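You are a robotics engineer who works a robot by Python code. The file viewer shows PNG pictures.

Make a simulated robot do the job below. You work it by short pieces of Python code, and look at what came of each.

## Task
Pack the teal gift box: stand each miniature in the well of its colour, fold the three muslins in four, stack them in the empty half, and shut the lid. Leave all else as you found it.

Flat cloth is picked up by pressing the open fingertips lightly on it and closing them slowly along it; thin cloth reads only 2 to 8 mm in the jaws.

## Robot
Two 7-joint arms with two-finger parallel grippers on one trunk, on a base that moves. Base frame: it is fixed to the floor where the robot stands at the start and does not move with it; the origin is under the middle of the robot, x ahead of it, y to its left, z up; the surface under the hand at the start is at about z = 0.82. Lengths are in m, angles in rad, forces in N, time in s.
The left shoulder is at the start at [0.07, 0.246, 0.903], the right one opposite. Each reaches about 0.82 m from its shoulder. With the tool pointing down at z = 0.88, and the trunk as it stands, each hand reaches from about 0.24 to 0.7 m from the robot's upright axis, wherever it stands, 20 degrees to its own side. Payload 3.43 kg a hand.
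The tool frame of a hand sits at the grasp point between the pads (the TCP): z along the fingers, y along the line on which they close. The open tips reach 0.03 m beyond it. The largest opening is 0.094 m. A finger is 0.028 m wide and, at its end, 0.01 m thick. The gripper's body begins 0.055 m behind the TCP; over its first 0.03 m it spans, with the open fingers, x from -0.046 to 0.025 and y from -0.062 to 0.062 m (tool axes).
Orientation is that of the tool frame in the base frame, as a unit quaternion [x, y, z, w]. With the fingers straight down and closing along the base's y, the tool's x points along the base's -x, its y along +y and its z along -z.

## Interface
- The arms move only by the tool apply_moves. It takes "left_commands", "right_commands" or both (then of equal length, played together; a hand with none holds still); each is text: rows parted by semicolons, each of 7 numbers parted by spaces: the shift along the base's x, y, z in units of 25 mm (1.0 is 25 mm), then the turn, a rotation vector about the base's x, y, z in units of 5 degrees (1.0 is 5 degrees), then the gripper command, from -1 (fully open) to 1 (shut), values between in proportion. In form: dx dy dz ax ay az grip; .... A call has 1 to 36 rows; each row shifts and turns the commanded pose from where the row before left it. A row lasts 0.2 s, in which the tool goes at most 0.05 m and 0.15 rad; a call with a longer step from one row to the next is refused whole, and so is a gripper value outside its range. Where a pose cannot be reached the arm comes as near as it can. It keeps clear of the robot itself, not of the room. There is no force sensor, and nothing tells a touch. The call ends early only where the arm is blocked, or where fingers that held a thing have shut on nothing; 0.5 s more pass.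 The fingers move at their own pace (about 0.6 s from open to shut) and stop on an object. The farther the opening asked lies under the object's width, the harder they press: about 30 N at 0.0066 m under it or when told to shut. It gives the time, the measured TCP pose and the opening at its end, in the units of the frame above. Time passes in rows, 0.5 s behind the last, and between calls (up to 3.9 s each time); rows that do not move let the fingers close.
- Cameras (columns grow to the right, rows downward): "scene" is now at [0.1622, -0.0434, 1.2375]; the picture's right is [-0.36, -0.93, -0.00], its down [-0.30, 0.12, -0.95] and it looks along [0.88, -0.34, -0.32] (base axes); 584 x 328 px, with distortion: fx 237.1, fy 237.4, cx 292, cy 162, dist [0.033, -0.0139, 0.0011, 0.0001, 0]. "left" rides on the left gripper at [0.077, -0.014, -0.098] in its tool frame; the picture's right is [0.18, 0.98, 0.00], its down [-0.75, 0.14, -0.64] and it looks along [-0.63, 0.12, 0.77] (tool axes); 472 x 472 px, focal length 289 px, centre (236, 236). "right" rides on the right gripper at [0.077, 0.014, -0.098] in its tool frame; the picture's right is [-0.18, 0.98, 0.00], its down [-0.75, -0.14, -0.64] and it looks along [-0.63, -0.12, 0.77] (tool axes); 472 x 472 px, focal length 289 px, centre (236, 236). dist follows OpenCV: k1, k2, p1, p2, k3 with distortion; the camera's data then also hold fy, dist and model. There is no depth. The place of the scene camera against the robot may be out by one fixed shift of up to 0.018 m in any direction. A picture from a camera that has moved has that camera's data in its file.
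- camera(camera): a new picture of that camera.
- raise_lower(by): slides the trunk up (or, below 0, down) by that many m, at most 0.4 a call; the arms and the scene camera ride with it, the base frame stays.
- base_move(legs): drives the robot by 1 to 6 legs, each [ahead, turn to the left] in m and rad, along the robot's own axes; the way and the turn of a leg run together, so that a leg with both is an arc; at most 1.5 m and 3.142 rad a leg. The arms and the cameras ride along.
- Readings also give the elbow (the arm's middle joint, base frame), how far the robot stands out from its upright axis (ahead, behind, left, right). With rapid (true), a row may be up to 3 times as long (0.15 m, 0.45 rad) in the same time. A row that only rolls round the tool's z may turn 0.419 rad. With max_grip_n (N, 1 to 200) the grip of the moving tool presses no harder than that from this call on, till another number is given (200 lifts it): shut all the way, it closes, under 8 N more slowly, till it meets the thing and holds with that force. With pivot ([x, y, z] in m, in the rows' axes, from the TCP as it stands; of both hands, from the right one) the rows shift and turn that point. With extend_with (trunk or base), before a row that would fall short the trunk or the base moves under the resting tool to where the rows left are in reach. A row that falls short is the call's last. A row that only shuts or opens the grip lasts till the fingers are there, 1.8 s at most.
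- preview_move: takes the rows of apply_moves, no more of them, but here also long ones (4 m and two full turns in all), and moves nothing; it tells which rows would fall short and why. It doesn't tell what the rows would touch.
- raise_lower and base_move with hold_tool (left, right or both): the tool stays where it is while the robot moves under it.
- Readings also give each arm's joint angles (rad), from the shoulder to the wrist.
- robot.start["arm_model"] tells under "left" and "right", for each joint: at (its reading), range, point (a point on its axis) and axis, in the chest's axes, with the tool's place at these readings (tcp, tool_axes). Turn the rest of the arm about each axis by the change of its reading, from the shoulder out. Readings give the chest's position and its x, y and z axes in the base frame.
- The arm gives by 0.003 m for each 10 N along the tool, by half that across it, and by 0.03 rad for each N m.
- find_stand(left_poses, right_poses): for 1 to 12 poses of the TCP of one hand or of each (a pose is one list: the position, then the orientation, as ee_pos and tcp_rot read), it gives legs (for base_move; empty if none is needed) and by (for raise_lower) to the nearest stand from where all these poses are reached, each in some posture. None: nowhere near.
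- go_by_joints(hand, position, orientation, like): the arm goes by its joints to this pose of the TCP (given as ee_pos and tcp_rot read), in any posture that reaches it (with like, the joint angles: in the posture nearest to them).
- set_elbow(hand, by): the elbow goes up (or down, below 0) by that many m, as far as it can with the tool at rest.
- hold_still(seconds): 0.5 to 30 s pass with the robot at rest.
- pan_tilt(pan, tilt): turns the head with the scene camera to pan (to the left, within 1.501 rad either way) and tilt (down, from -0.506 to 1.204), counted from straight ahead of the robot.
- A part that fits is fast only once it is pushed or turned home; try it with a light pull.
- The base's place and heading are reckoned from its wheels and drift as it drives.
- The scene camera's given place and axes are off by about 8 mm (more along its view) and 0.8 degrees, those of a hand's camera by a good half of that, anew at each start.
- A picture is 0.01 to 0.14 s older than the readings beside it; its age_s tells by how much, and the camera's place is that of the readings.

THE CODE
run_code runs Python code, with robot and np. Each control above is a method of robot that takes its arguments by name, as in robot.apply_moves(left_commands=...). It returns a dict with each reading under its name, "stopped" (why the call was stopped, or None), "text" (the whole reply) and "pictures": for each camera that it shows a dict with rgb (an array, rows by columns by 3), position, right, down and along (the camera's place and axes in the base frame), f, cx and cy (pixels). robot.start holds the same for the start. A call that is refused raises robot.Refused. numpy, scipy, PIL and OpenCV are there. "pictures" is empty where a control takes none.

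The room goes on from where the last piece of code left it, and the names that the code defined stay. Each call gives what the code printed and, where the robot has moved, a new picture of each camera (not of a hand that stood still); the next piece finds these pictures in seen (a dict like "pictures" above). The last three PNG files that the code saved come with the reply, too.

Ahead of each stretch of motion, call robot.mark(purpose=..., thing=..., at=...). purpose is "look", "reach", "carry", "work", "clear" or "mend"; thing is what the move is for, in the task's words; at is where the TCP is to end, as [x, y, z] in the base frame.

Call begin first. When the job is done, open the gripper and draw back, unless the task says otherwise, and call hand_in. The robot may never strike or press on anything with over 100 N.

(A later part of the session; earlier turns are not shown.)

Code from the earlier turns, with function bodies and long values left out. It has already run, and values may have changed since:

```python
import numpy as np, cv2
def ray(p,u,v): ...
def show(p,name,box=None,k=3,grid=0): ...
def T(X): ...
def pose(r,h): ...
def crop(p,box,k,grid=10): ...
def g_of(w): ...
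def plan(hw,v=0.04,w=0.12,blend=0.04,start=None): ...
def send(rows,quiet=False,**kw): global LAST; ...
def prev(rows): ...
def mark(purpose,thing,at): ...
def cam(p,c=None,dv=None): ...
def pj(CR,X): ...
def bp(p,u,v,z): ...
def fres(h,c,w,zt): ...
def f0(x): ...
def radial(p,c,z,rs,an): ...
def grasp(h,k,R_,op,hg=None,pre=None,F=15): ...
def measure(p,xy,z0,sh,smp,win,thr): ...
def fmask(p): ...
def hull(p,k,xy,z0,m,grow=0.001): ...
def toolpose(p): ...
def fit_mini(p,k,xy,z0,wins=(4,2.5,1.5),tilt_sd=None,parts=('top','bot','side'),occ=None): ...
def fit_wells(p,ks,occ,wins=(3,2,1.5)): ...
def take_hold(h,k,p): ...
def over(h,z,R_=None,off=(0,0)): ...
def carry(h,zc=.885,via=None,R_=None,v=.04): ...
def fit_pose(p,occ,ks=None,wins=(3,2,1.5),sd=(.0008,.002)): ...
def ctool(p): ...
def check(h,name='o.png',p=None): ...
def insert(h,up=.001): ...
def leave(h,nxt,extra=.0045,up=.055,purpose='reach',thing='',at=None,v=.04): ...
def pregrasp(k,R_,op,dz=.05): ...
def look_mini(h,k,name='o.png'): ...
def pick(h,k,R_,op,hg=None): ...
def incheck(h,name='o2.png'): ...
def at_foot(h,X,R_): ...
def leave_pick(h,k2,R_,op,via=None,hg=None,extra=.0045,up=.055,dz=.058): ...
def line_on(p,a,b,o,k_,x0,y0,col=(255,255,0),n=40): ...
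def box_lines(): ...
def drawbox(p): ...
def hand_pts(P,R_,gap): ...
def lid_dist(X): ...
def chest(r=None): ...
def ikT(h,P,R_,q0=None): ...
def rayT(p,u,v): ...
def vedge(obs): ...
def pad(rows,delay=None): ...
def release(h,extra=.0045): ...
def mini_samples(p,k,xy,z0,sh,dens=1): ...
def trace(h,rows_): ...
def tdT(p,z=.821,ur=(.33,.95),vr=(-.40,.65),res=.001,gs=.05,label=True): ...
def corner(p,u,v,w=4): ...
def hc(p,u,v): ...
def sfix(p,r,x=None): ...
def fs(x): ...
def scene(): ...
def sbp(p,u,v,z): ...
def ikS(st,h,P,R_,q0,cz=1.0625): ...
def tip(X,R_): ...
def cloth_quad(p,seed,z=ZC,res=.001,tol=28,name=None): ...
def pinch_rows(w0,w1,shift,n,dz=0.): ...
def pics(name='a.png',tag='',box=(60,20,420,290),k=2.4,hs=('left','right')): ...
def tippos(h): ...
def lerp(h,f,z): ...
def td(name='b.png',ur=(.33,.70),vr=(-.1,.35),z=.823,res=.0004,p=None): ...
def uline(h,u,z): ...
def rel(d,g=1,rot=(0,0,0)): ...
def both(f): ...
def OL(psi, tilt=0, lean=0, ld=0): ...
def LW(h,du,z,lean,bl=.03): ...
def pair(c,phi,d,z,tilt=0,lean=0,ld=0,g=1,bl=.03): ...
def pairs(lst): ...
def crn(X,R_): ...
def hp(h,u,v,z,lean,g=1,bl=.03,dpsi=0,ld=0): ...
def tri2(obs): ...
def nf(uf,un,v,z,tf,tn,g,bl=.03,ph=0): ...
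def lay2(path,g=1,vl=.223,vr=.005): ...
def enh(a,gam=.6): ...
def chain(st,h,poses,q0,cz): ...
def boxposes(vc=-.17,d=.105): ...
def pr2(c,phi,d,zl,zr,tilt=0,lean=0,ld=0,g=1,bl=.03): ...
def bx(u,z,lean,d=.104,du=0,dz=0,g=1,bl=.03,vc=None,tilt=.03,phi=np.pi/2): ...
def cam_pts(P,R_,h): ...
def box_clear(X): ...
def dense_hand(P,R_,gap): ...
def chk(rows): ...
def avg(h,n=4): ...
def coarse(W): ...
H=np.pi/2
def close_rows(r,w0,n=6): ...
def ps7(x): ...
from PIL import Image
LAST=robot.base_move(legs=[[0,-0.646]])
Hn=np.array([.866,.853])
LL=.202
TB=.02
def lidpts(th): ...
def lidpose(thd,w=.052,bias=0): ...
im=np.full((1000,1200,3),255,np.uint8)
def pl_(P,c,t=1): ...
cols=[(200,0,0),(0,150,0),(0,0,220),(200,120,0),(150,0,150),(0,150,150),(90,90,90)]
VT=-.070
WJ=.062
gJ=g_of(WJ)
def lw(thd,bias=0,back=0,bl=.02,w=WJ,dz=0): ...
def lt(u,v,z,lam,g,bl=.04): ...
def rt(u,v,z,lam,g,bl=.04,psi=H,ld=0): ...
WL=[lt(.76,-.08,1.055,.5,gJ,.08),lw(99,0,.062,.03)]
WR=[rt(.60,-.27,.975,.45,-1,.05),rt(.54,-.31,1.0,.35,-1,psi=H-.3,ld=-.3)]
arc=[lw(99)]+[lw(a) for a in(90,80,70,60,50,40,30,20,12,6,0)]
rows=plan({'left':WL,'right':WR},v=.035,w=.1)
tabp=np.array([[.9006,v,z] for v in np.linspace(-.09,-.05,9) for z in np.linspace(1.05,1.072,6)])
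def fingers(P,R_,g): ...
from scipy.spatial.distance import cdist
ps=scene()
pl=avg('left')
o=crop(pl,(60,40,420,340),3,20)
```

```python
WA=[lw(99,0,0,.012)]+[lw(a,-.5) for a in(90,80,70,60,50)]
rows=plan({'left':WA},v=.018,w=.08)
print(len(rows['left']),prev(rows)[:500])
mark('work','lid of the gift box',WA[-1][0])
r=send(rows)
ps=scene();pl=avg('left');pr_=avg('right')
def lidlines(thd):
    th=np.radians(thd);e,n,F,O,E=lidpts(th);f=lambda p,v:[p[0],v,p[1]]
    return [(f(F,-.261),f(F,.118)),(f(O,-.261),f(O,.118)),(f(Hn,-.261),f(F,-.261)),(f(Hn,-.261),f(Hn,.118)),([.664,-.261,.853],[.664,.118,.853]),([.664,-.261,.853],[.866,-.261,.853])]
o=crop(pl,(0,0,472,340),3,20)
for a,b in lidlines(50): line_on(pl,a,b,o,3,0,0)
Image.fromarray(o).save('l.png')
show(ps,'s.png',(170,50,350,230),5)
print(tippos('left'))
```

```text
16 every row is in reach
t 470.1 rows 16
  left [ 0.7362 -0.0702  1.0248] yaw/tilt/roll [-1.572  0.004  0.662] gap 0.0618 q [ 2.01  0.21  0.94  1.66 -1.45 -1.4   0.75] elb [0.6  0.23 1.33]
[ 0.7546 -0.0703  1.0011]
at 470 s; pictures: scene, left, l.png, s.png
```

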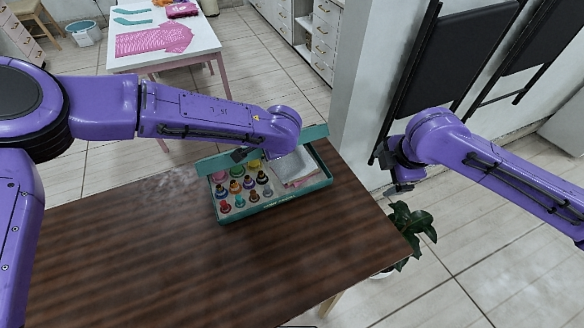

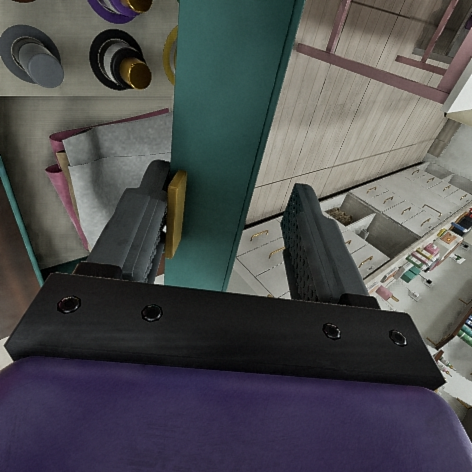

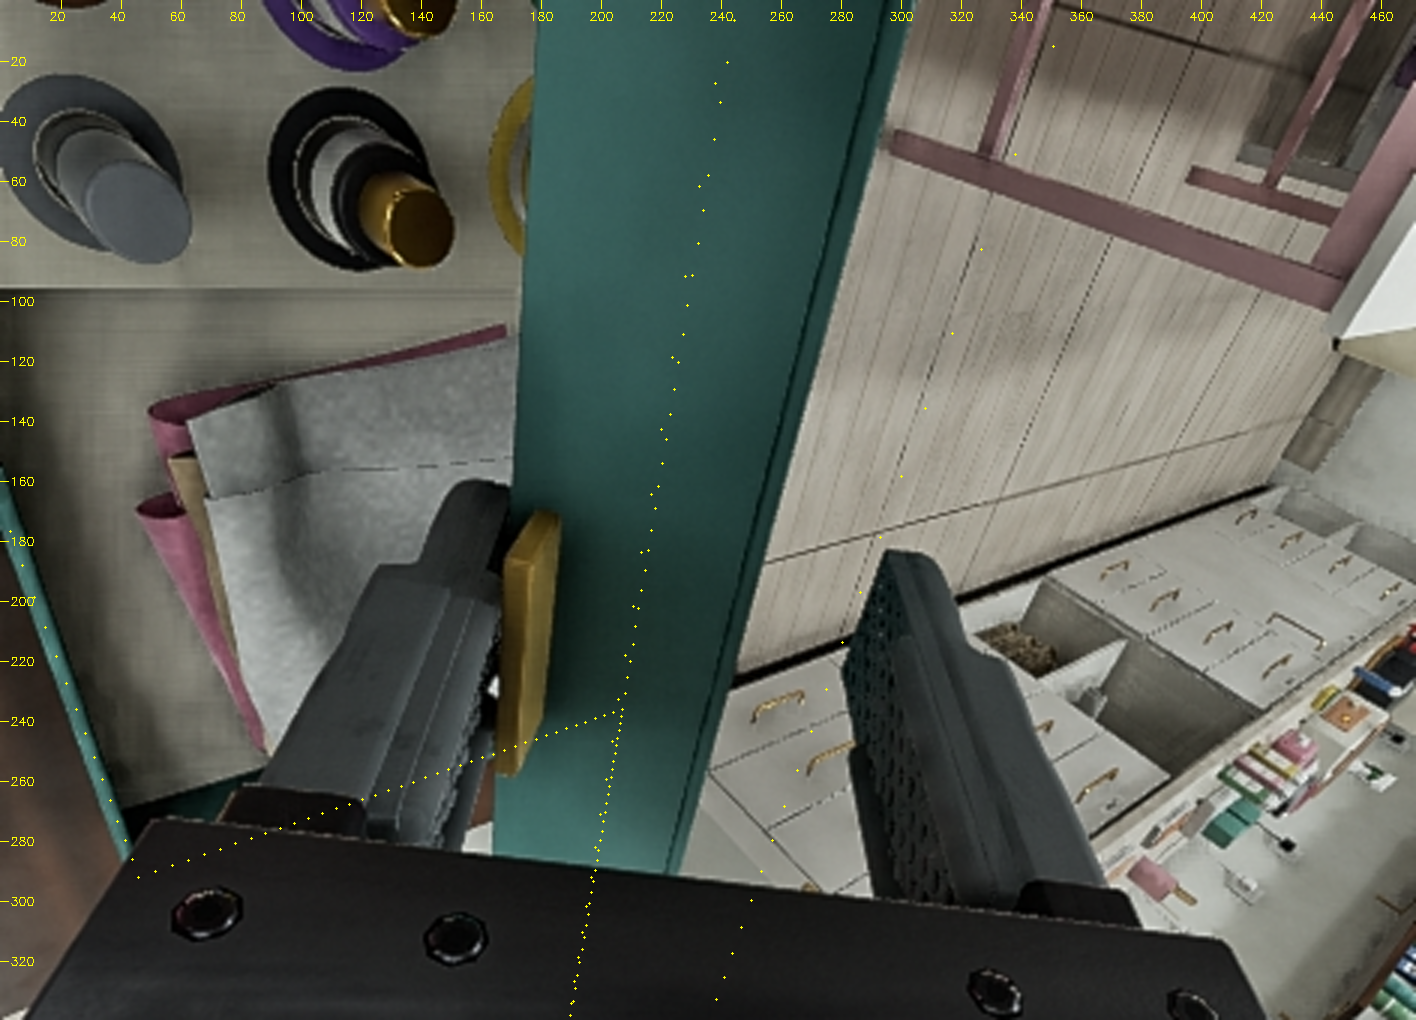

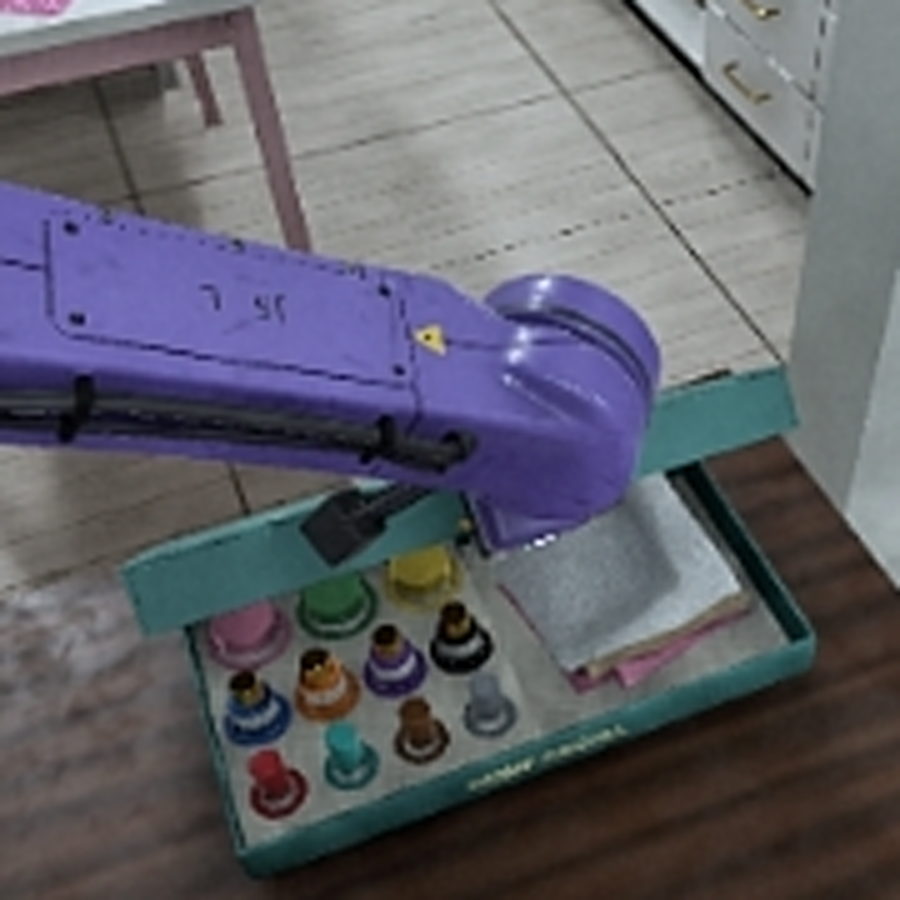

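```python
def onv(p,u,v,vv):
    a=bp(p,u,v,.8);b=bp(p,u,v,.9);d=b-a;return a+d*(vv-a[1])/d[1]
C_=cam(pl)[0];print('cam',C_)
# the tab's end edge: two corners 0.04 apart along v
for nm,A,B in[('end under',(168.5,186),(165,257)),('end upper',(176,187),(172.5,258)),('root upper',(186,171),(180.5,232))]:
    for vv in(-.049,-.051):
        a=onv(pl,*A,vv);b=onv(pl,*B,vv-.04);print(nm,np.round(a,4),np.round(b,4),'r',np.round([np.linalg.norm(x[[0,2]]-Hn) for x in(a,b)],4),'ang',np.round(np.degrees(np.arctan2(a[2]-Hn[1],Hn[0]-a[0])),1))
P,R_=pose(LAST,'left');print('tool',np.round((onv(pl,168.5,186,-.05)-P)@R_,4))
print('front wall',bp(pl,2,165,.853),bp(pl,42,280,.853))
```

```text
cam [0.6636 0.0101 1.0964]
end under [ 0.7104 -0.049   1.0135] [ 0.7114 -0.089   1.0113] r [0.2235 0.2212] ang 45.9
end under [ 0.712  -0.051   1.0106] [ 0.7124 -0.091   1.0095] r [0.2204 0.2193] ang 45.7
end upper [ 0.7126 -0.049   1.015 ] [ 0.7141 -0.089   1.0134] r [0.2231 0.2209] ang 46.6
end upper [ 0.7143 -0.051   1.0123] [ 0.7151 -0.091   1.0117] r [0.22  0.219] ang 46.4
root upper [ 0.7224 -0.049   1.0058] [ 0.7268 -0.089   0.9988] r [0.2097 0.2016] ang 46.8
root upper [ 0.7244 -0.051   1.0028] [ 0.728  -0.091   0.9968] r [0.2061 0.1993] ang 46.6
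tool [ 0.0202 -0.0276 -0.0054]
front wall [ 0.6659 -0.1156  0.853 ] [ 0.6645 -0.2422  0.853 ]
at 470 s; pictures: none, as the robot has not moved
```

```python
def lw2(thd,bl=.012):
    th=np.radians(thd);e=np.array([-np.cos(th),np.sin(th)]);n=np.array([np.sin(th),np.cos(th)]);E=Hn+.22*e+.004*n
    lam=np.interp(thd,[0,45],[.9,.662]);s=np.interp(thd,[0,15,45],[.014,.021,.035])
    d=np.array([np.sin(lam),-np.cos(lam)]);y=np.array([np.cos(lam),np.sin(lam)]);tp=E+s*d+WJ/2*y;R_=OL(-H,0,lam,0)
    return (tip([tp[0],VT,tp[1]],R_),R_,gJ,bl)
print(lw2(45)[0],pose(LAST,'left')[0])
WB=[lw2(a) for a in(36,27,19,12,6,2,-1)]
rows=plan({'left':WB},v=.014,w=.08)
print(len(rows['left']),prev(rows)[:500])
for P,R_,g in trace('left',rows['left'])[-6:]:
    Fp=fingers(P,R_,g);lo=Fp[:len(Fp)//2] if Fp[:len(Fp)//2,2].mean()<Fp[len(Fp)//2:,2].mean() else Fp[len(Fp)//2:]
    print(np.round(P,4),'lower finger umax %.4f zmin %.4f'%(lo[:,0].max(),lo[:,2].min()),'body zmin %.4f'%hand_pts(P,R_,g)[:,2].min())
mark('work','lid of the gift box',WB[-1][0])
r=send(rows)
ps=scene();pl=avg('left');pr_=avg('right')
o=crop(pl,(0,0,472,340),3,20)
for a,b in lidlines(0): line_on(pl,a,b,o,3,0,0)
Image.fromarray(enh(o,.8)).save('l.png')
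show(ps,'s.png',(190,100,350,240),6)
show(pr_,'r.png',(100,140,340,320),5)
print(tippos('left'))
```

```text
[ 0.7408 -0.07    1.0265] [ 0.7362 -0.0702  1.0248]
14 every row is in reach
[ 0.6671 -0.07    0.9374] lower finger umax 0.6683 zmin 0.8869 body zmin 0.8869
[ 0.662  -0.07    0.9249] lower finger umax 0.6641 zmin 0.8743 body zmin 0.8743
[ 0.6578 -0.07    0.9121] lower finger umax 0.6607 zmin 0.8615 body zmin 0.8615
[ 0.6545 -0.07    0.8994] lower finger umax 0.6583 zmin 0.8487 body zmin 0.8487
[ 0.6531 -0.07    0.8907] lower finger umax 0.6572 zmin 0.8400 body zmin 0.8400
[ 0.6527 -0.07    0.8874] lower finger umax 0.6570 zmin 0.8366 body zmin 0.8366
t 473.5 rows 14
  left [ 0.6528 -0.0704  0.8889] yaw/tilt/roll [-1.569  0.     0.904] gap 0.0624 q [ 1.79 -0.13  0.72  1.69 -1.72 -1.56  1.41] elb [0.57 0.14 1.26]
[ 0.6764 -0.0704  0.8704]
at 474 s; pictures: scene, left, l.png, s.png, r.png
```

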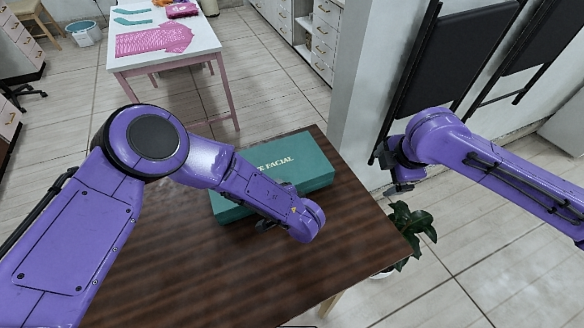

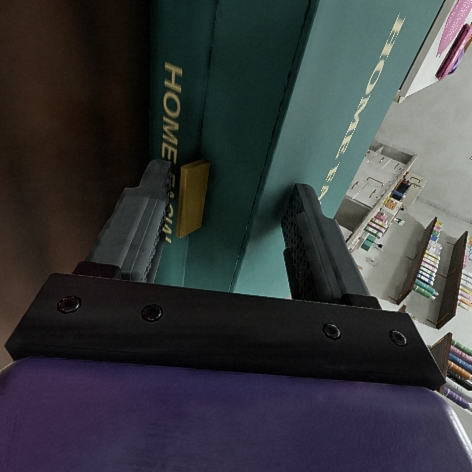

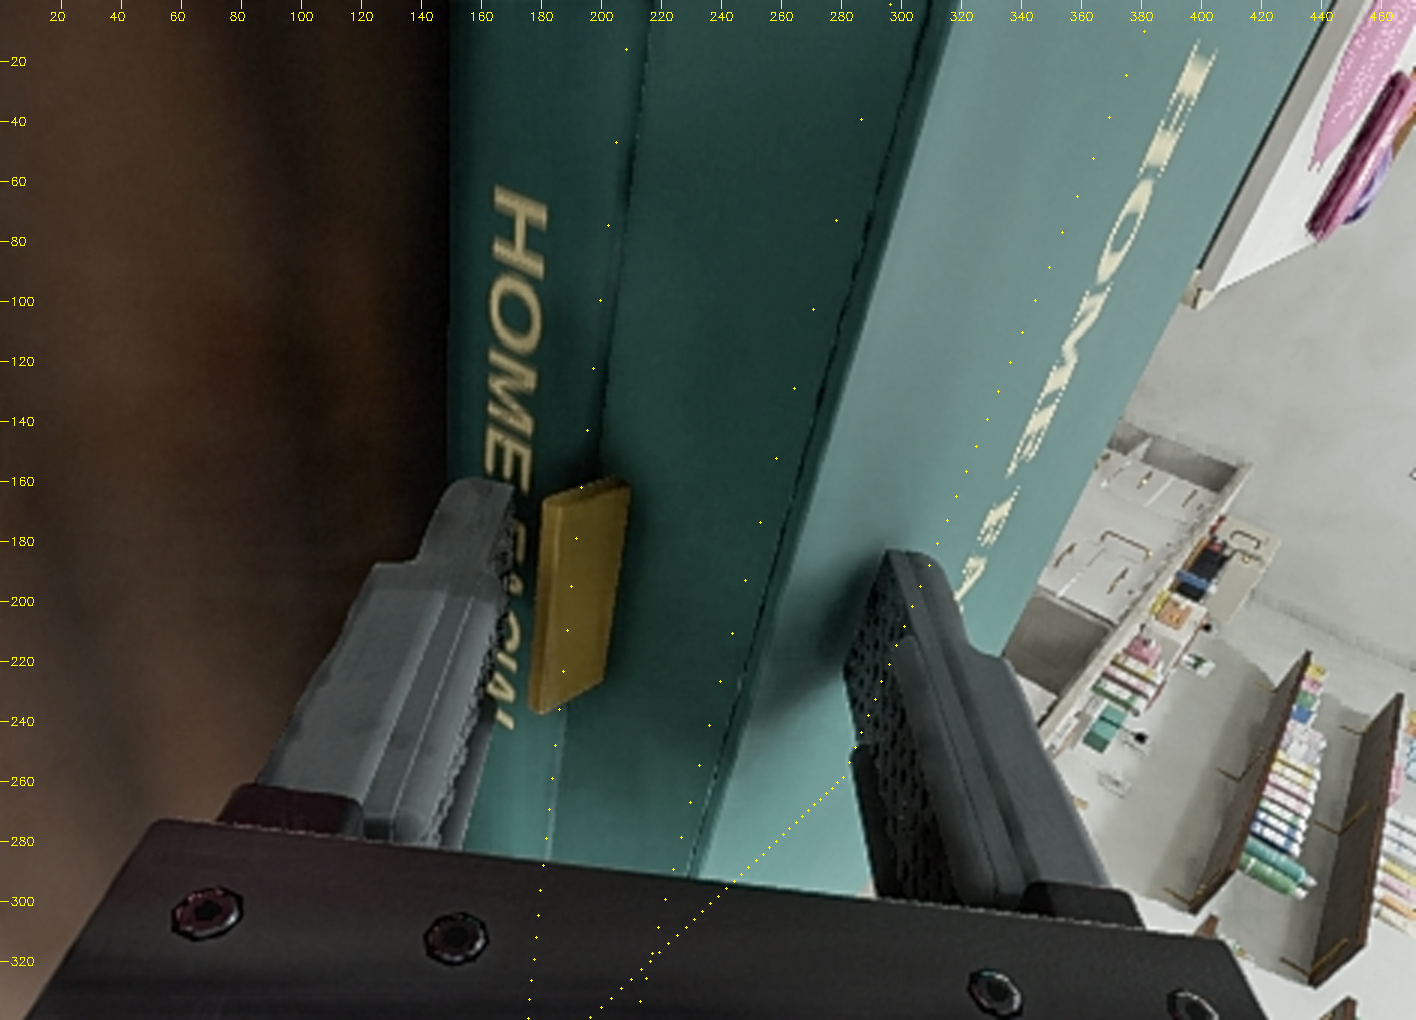

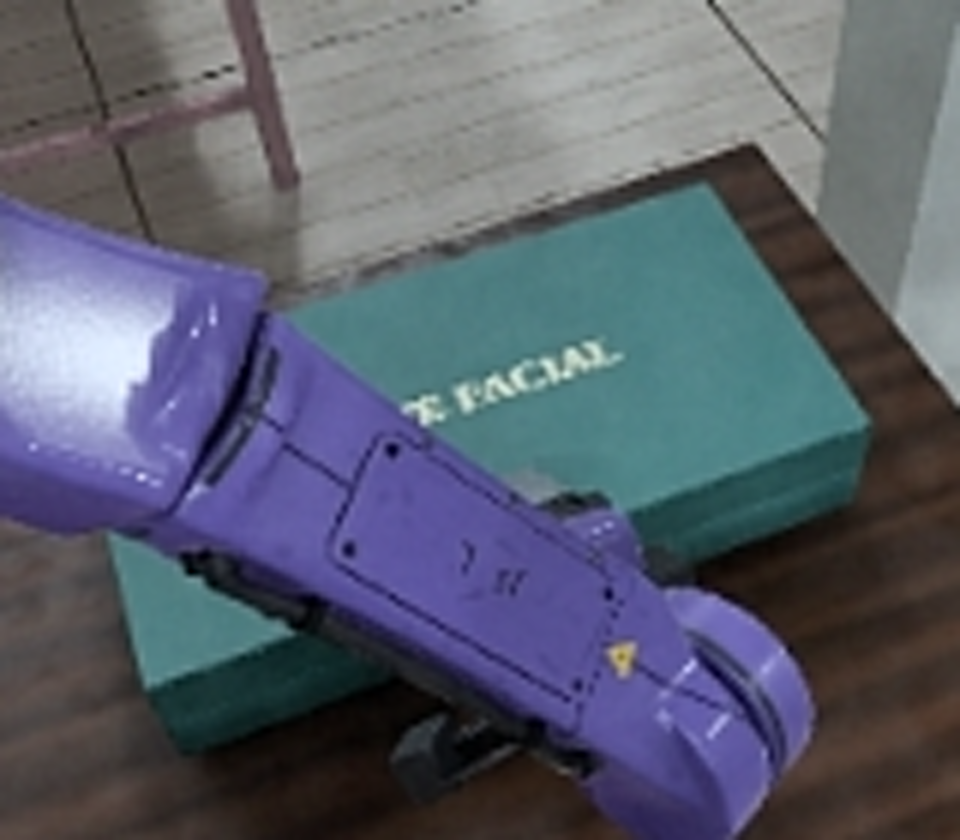

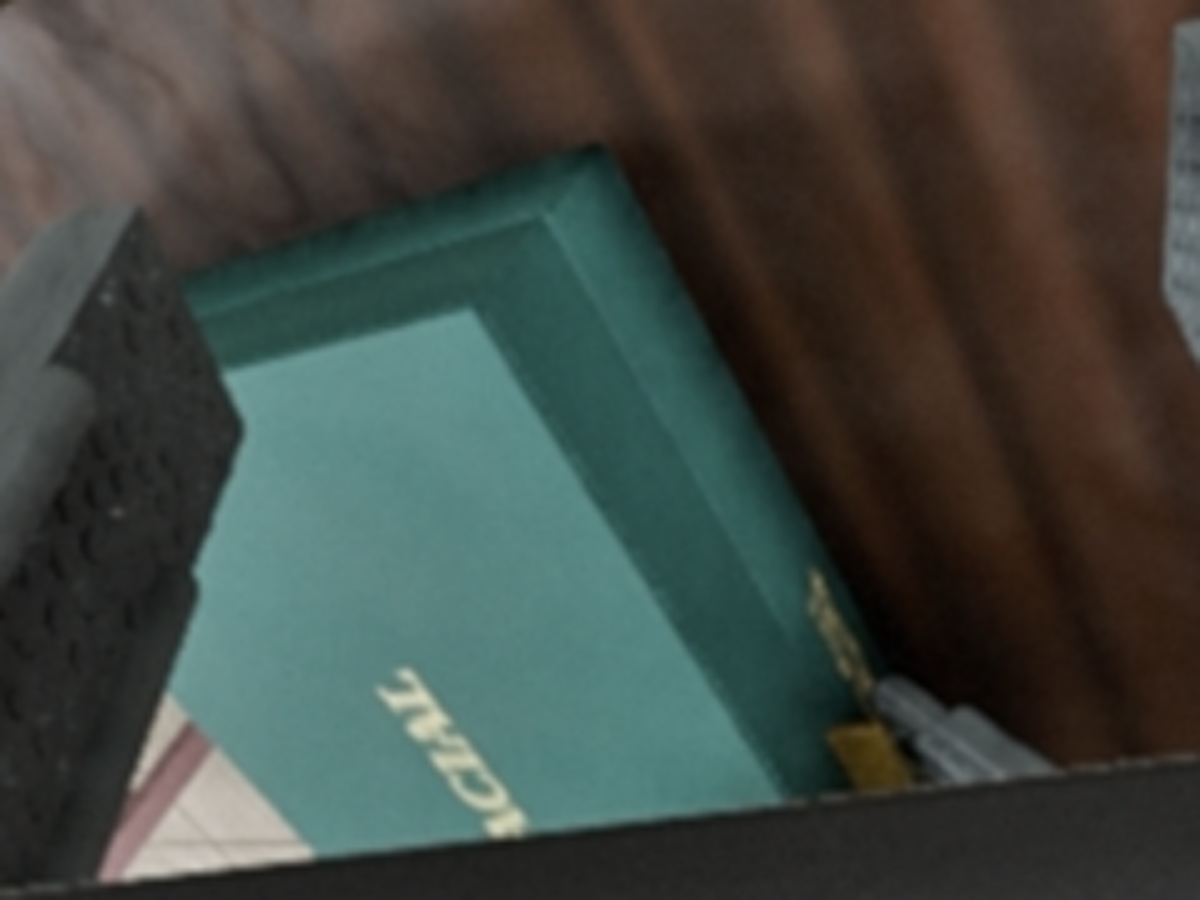

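```python
P,R_=pose(LAST,'left');d=R_[:,2]
R2=OL(-H-.2,0,.5,-.2)
WC=[(P-.03*d+[0,0,.0015],R_,g_of(.07),.015),(P-.075*d+[0,.005,.006],OL(-H,0,.82,0),-1,.04),(np.array([.54,.06,1.03]),R2,-1,.03)]
rows=plan({'left':WC},v=.03,w=.1)
n_=len(rows['left'])
for i,x in enumerate(rows['left']): x[6]=g_of(min(.094,.068+.008*i)) if i<4 else -1
print(n_,prev(rows)[:500])
tabc=np.array([[u,v,z] for u in np.linspace(.646,.664,7) for v in np.linspace(-.09,-.05,9) for z in(.857,.861)])
for P_,Rr,g in trace('left',rows['left'])[:6]: print(np.round(P_,4),round(g,3),'tab %.4f zmin %.4f'%(cdist(fingers(P_,Rr,g),tabc).min(),fingers(P_,Rr,g)[:,2].min()))
show(pl,'l.png',(170,0,260,170),6,10)
```

```text
11 every row is in reach
[ 0.6451 -0.0704  0.8954] 0.068 tab 0.0043 zmin 0.8423
[ 0.6264 -0.0698  0.9117] 0.076 tab 0.0197 zmin 0.8554
[ 0.6071 -0.0669  0.9294] 0.084 tab 0.0470 zmin 0.8705
[ 0.5918 -0.0546  0.9467] 0.092 tab 0.0708 zmin 0.8853
[ 0.5824 -0.0387  0.9602] 0.094 tab 0.0897 zmin 0.8991
[ 0.5738 -0.0187  0.9744] 0.094 tab 0.1096 zmin 0.9146
at 474 s; pictures: scene, l.png
```

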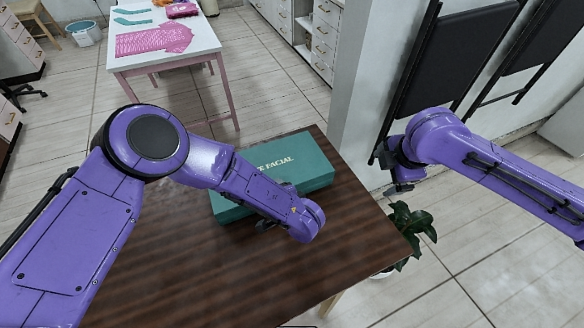

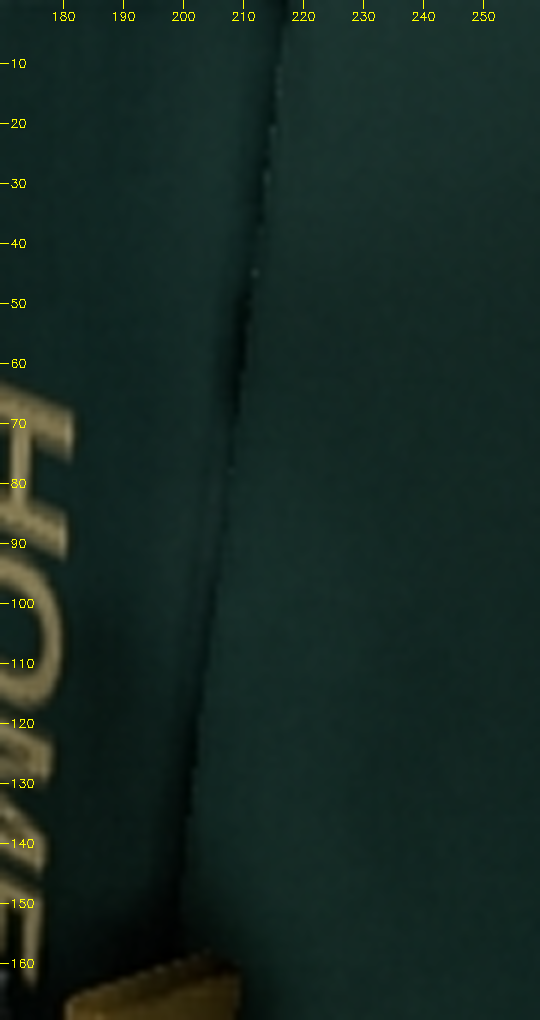

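```python
mark('clear','lid of the gift box',WC[-1][0])
r=send(rows)
ps=scene();pl=avg('left');pr_=avg('right')
show(ps,'s.png',(170,100,370,260),6)
Image.fromarray(enh(np.hstack([crop(pl,(100,0,472,320),2,0),crop(pr_,(0,40,372,360),2,0)]),.8)).save('h.png')
print(r['text'])
```

```text
t 476.4 rows 11
  left [0.5409 0.0589 1.0282] yaw/tilt/roll [-1.768 -0.001  0.49 ] gap 0.0915 q [ 2.24  0.53  0.98  2.51 -1.42 -1.48  1.03] elb [0.59 0.33 1.37]
t: 476.4
left_ee_pos: [0.5397, -0.0687, 1.0282]
left_tcp_rot: [0.817, 0.523, 0.131, 0.204]
left_finger_gap: 0.0915
left_joint angles: [2.236, 0.532, 0.981, 2.512, -1.417, -1.478, 1.028]
left_elbow: [0.648, 0.185, 1.37]
right_ee_pos: [0.4438, -0.4223, 1.0285]
right_tcp_rot: [-0.487, 0.856, -0.152, 0.086]
right_finger_gap: 0.0938
right_joint angles: [1.023, 1.112, 2.124, 2.143, -1.429, -1.817, -0.173]
right_elbow: [0.064, -0.46, 1.156]
left joints allow a turn about the tool's z of: [0.0, 0.0]
trunk travel left (down, up): [-0.801, 0.039]
robot x, y, heading: [0.198, 0.0608, -0.646]
stands out: [0.55, 0.27, 0.45, 0.57]
chest position: [0.1959, 0.0593, 1.2208]
chest axes: [[0.7991, -0.6012, -0.0001], [0.6012, 0.7991, 0.0001], [0.0001, -0.0002, 1.0]]
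head pan, tilt: [0.0, 0.901]
at 476 s; pictures: scene, left, s.png, h.png
```

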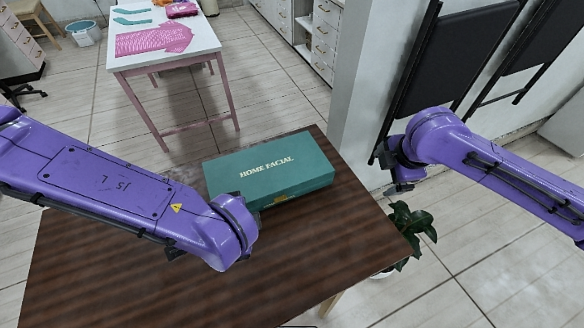

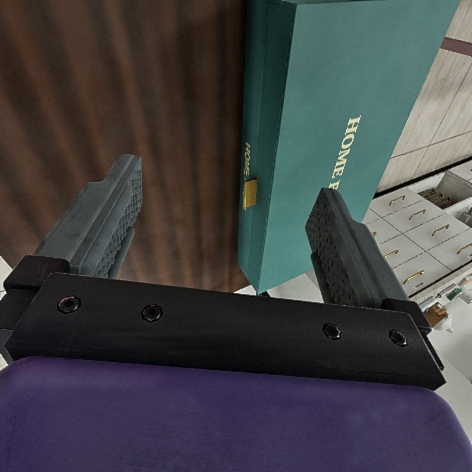

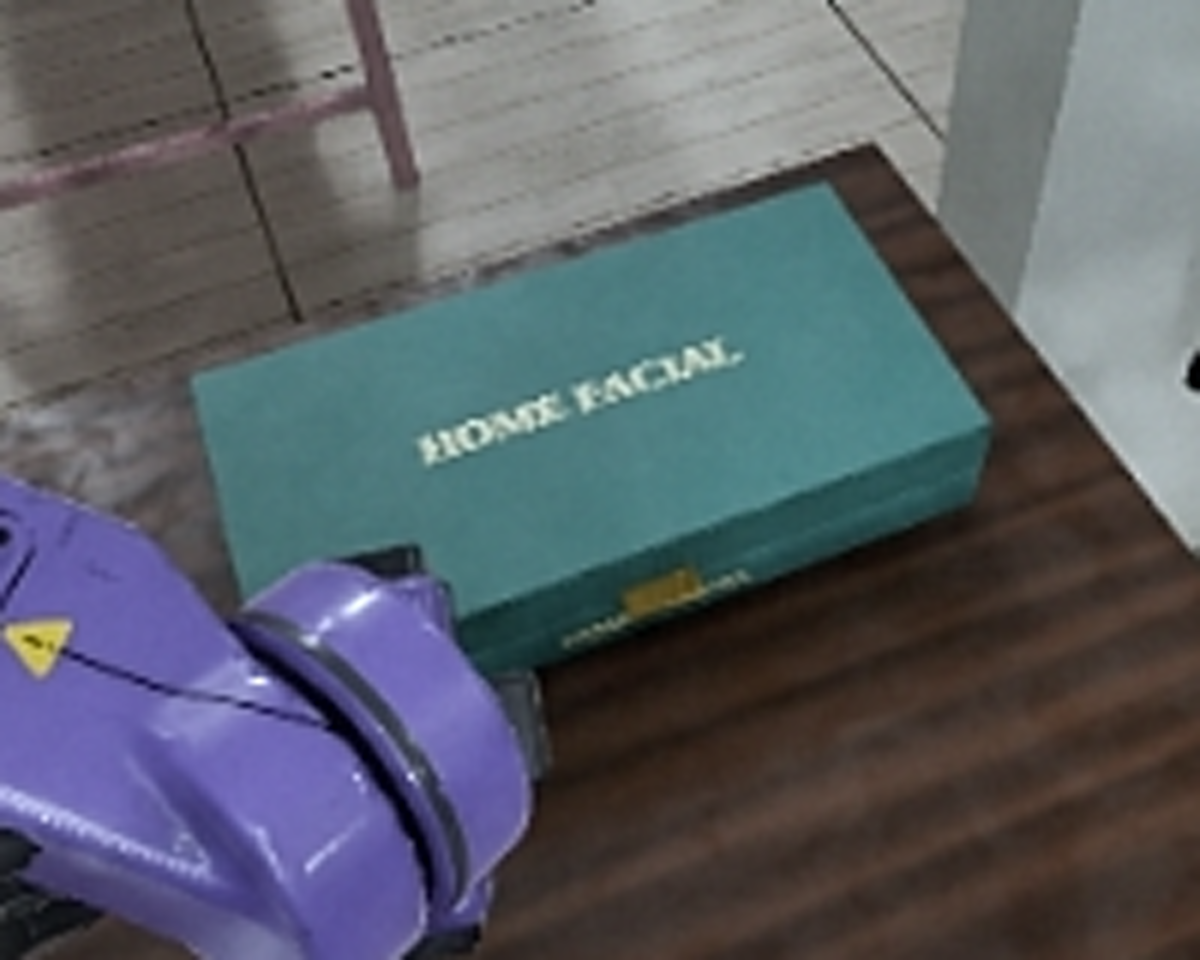

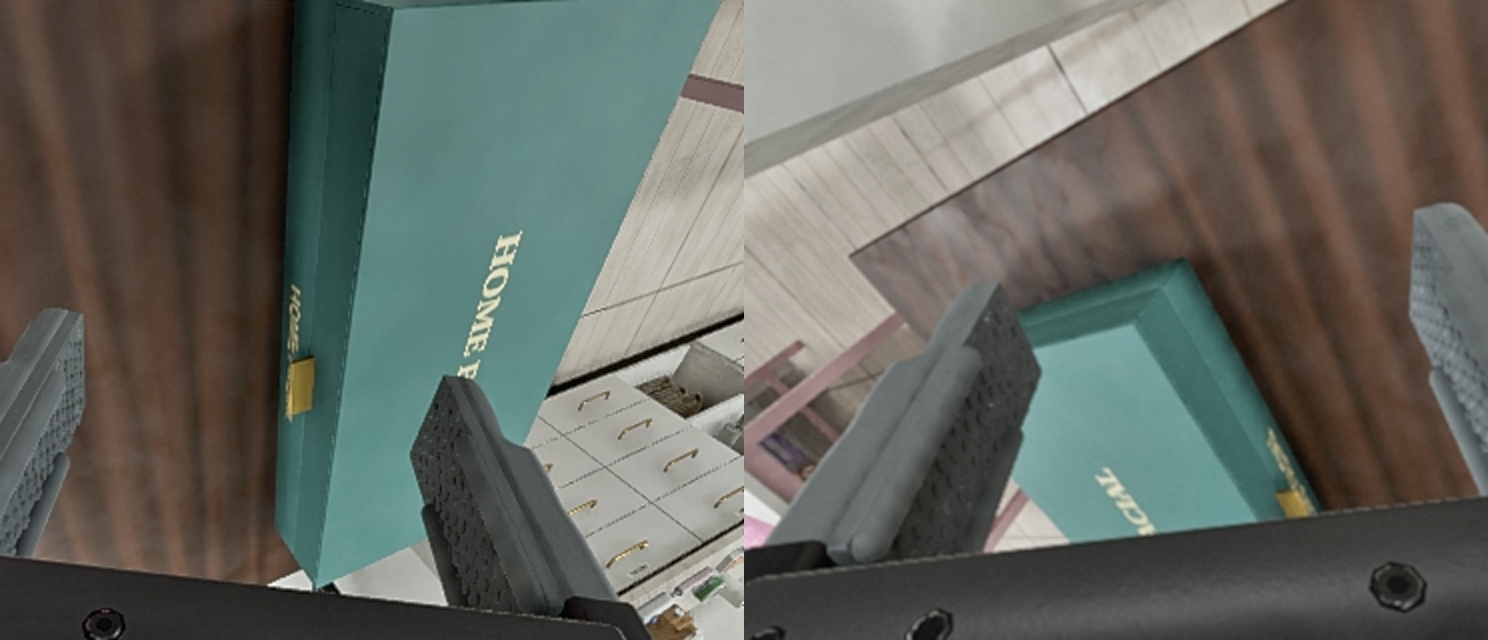

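Request:
hand_in()

```text
Handed in.
```

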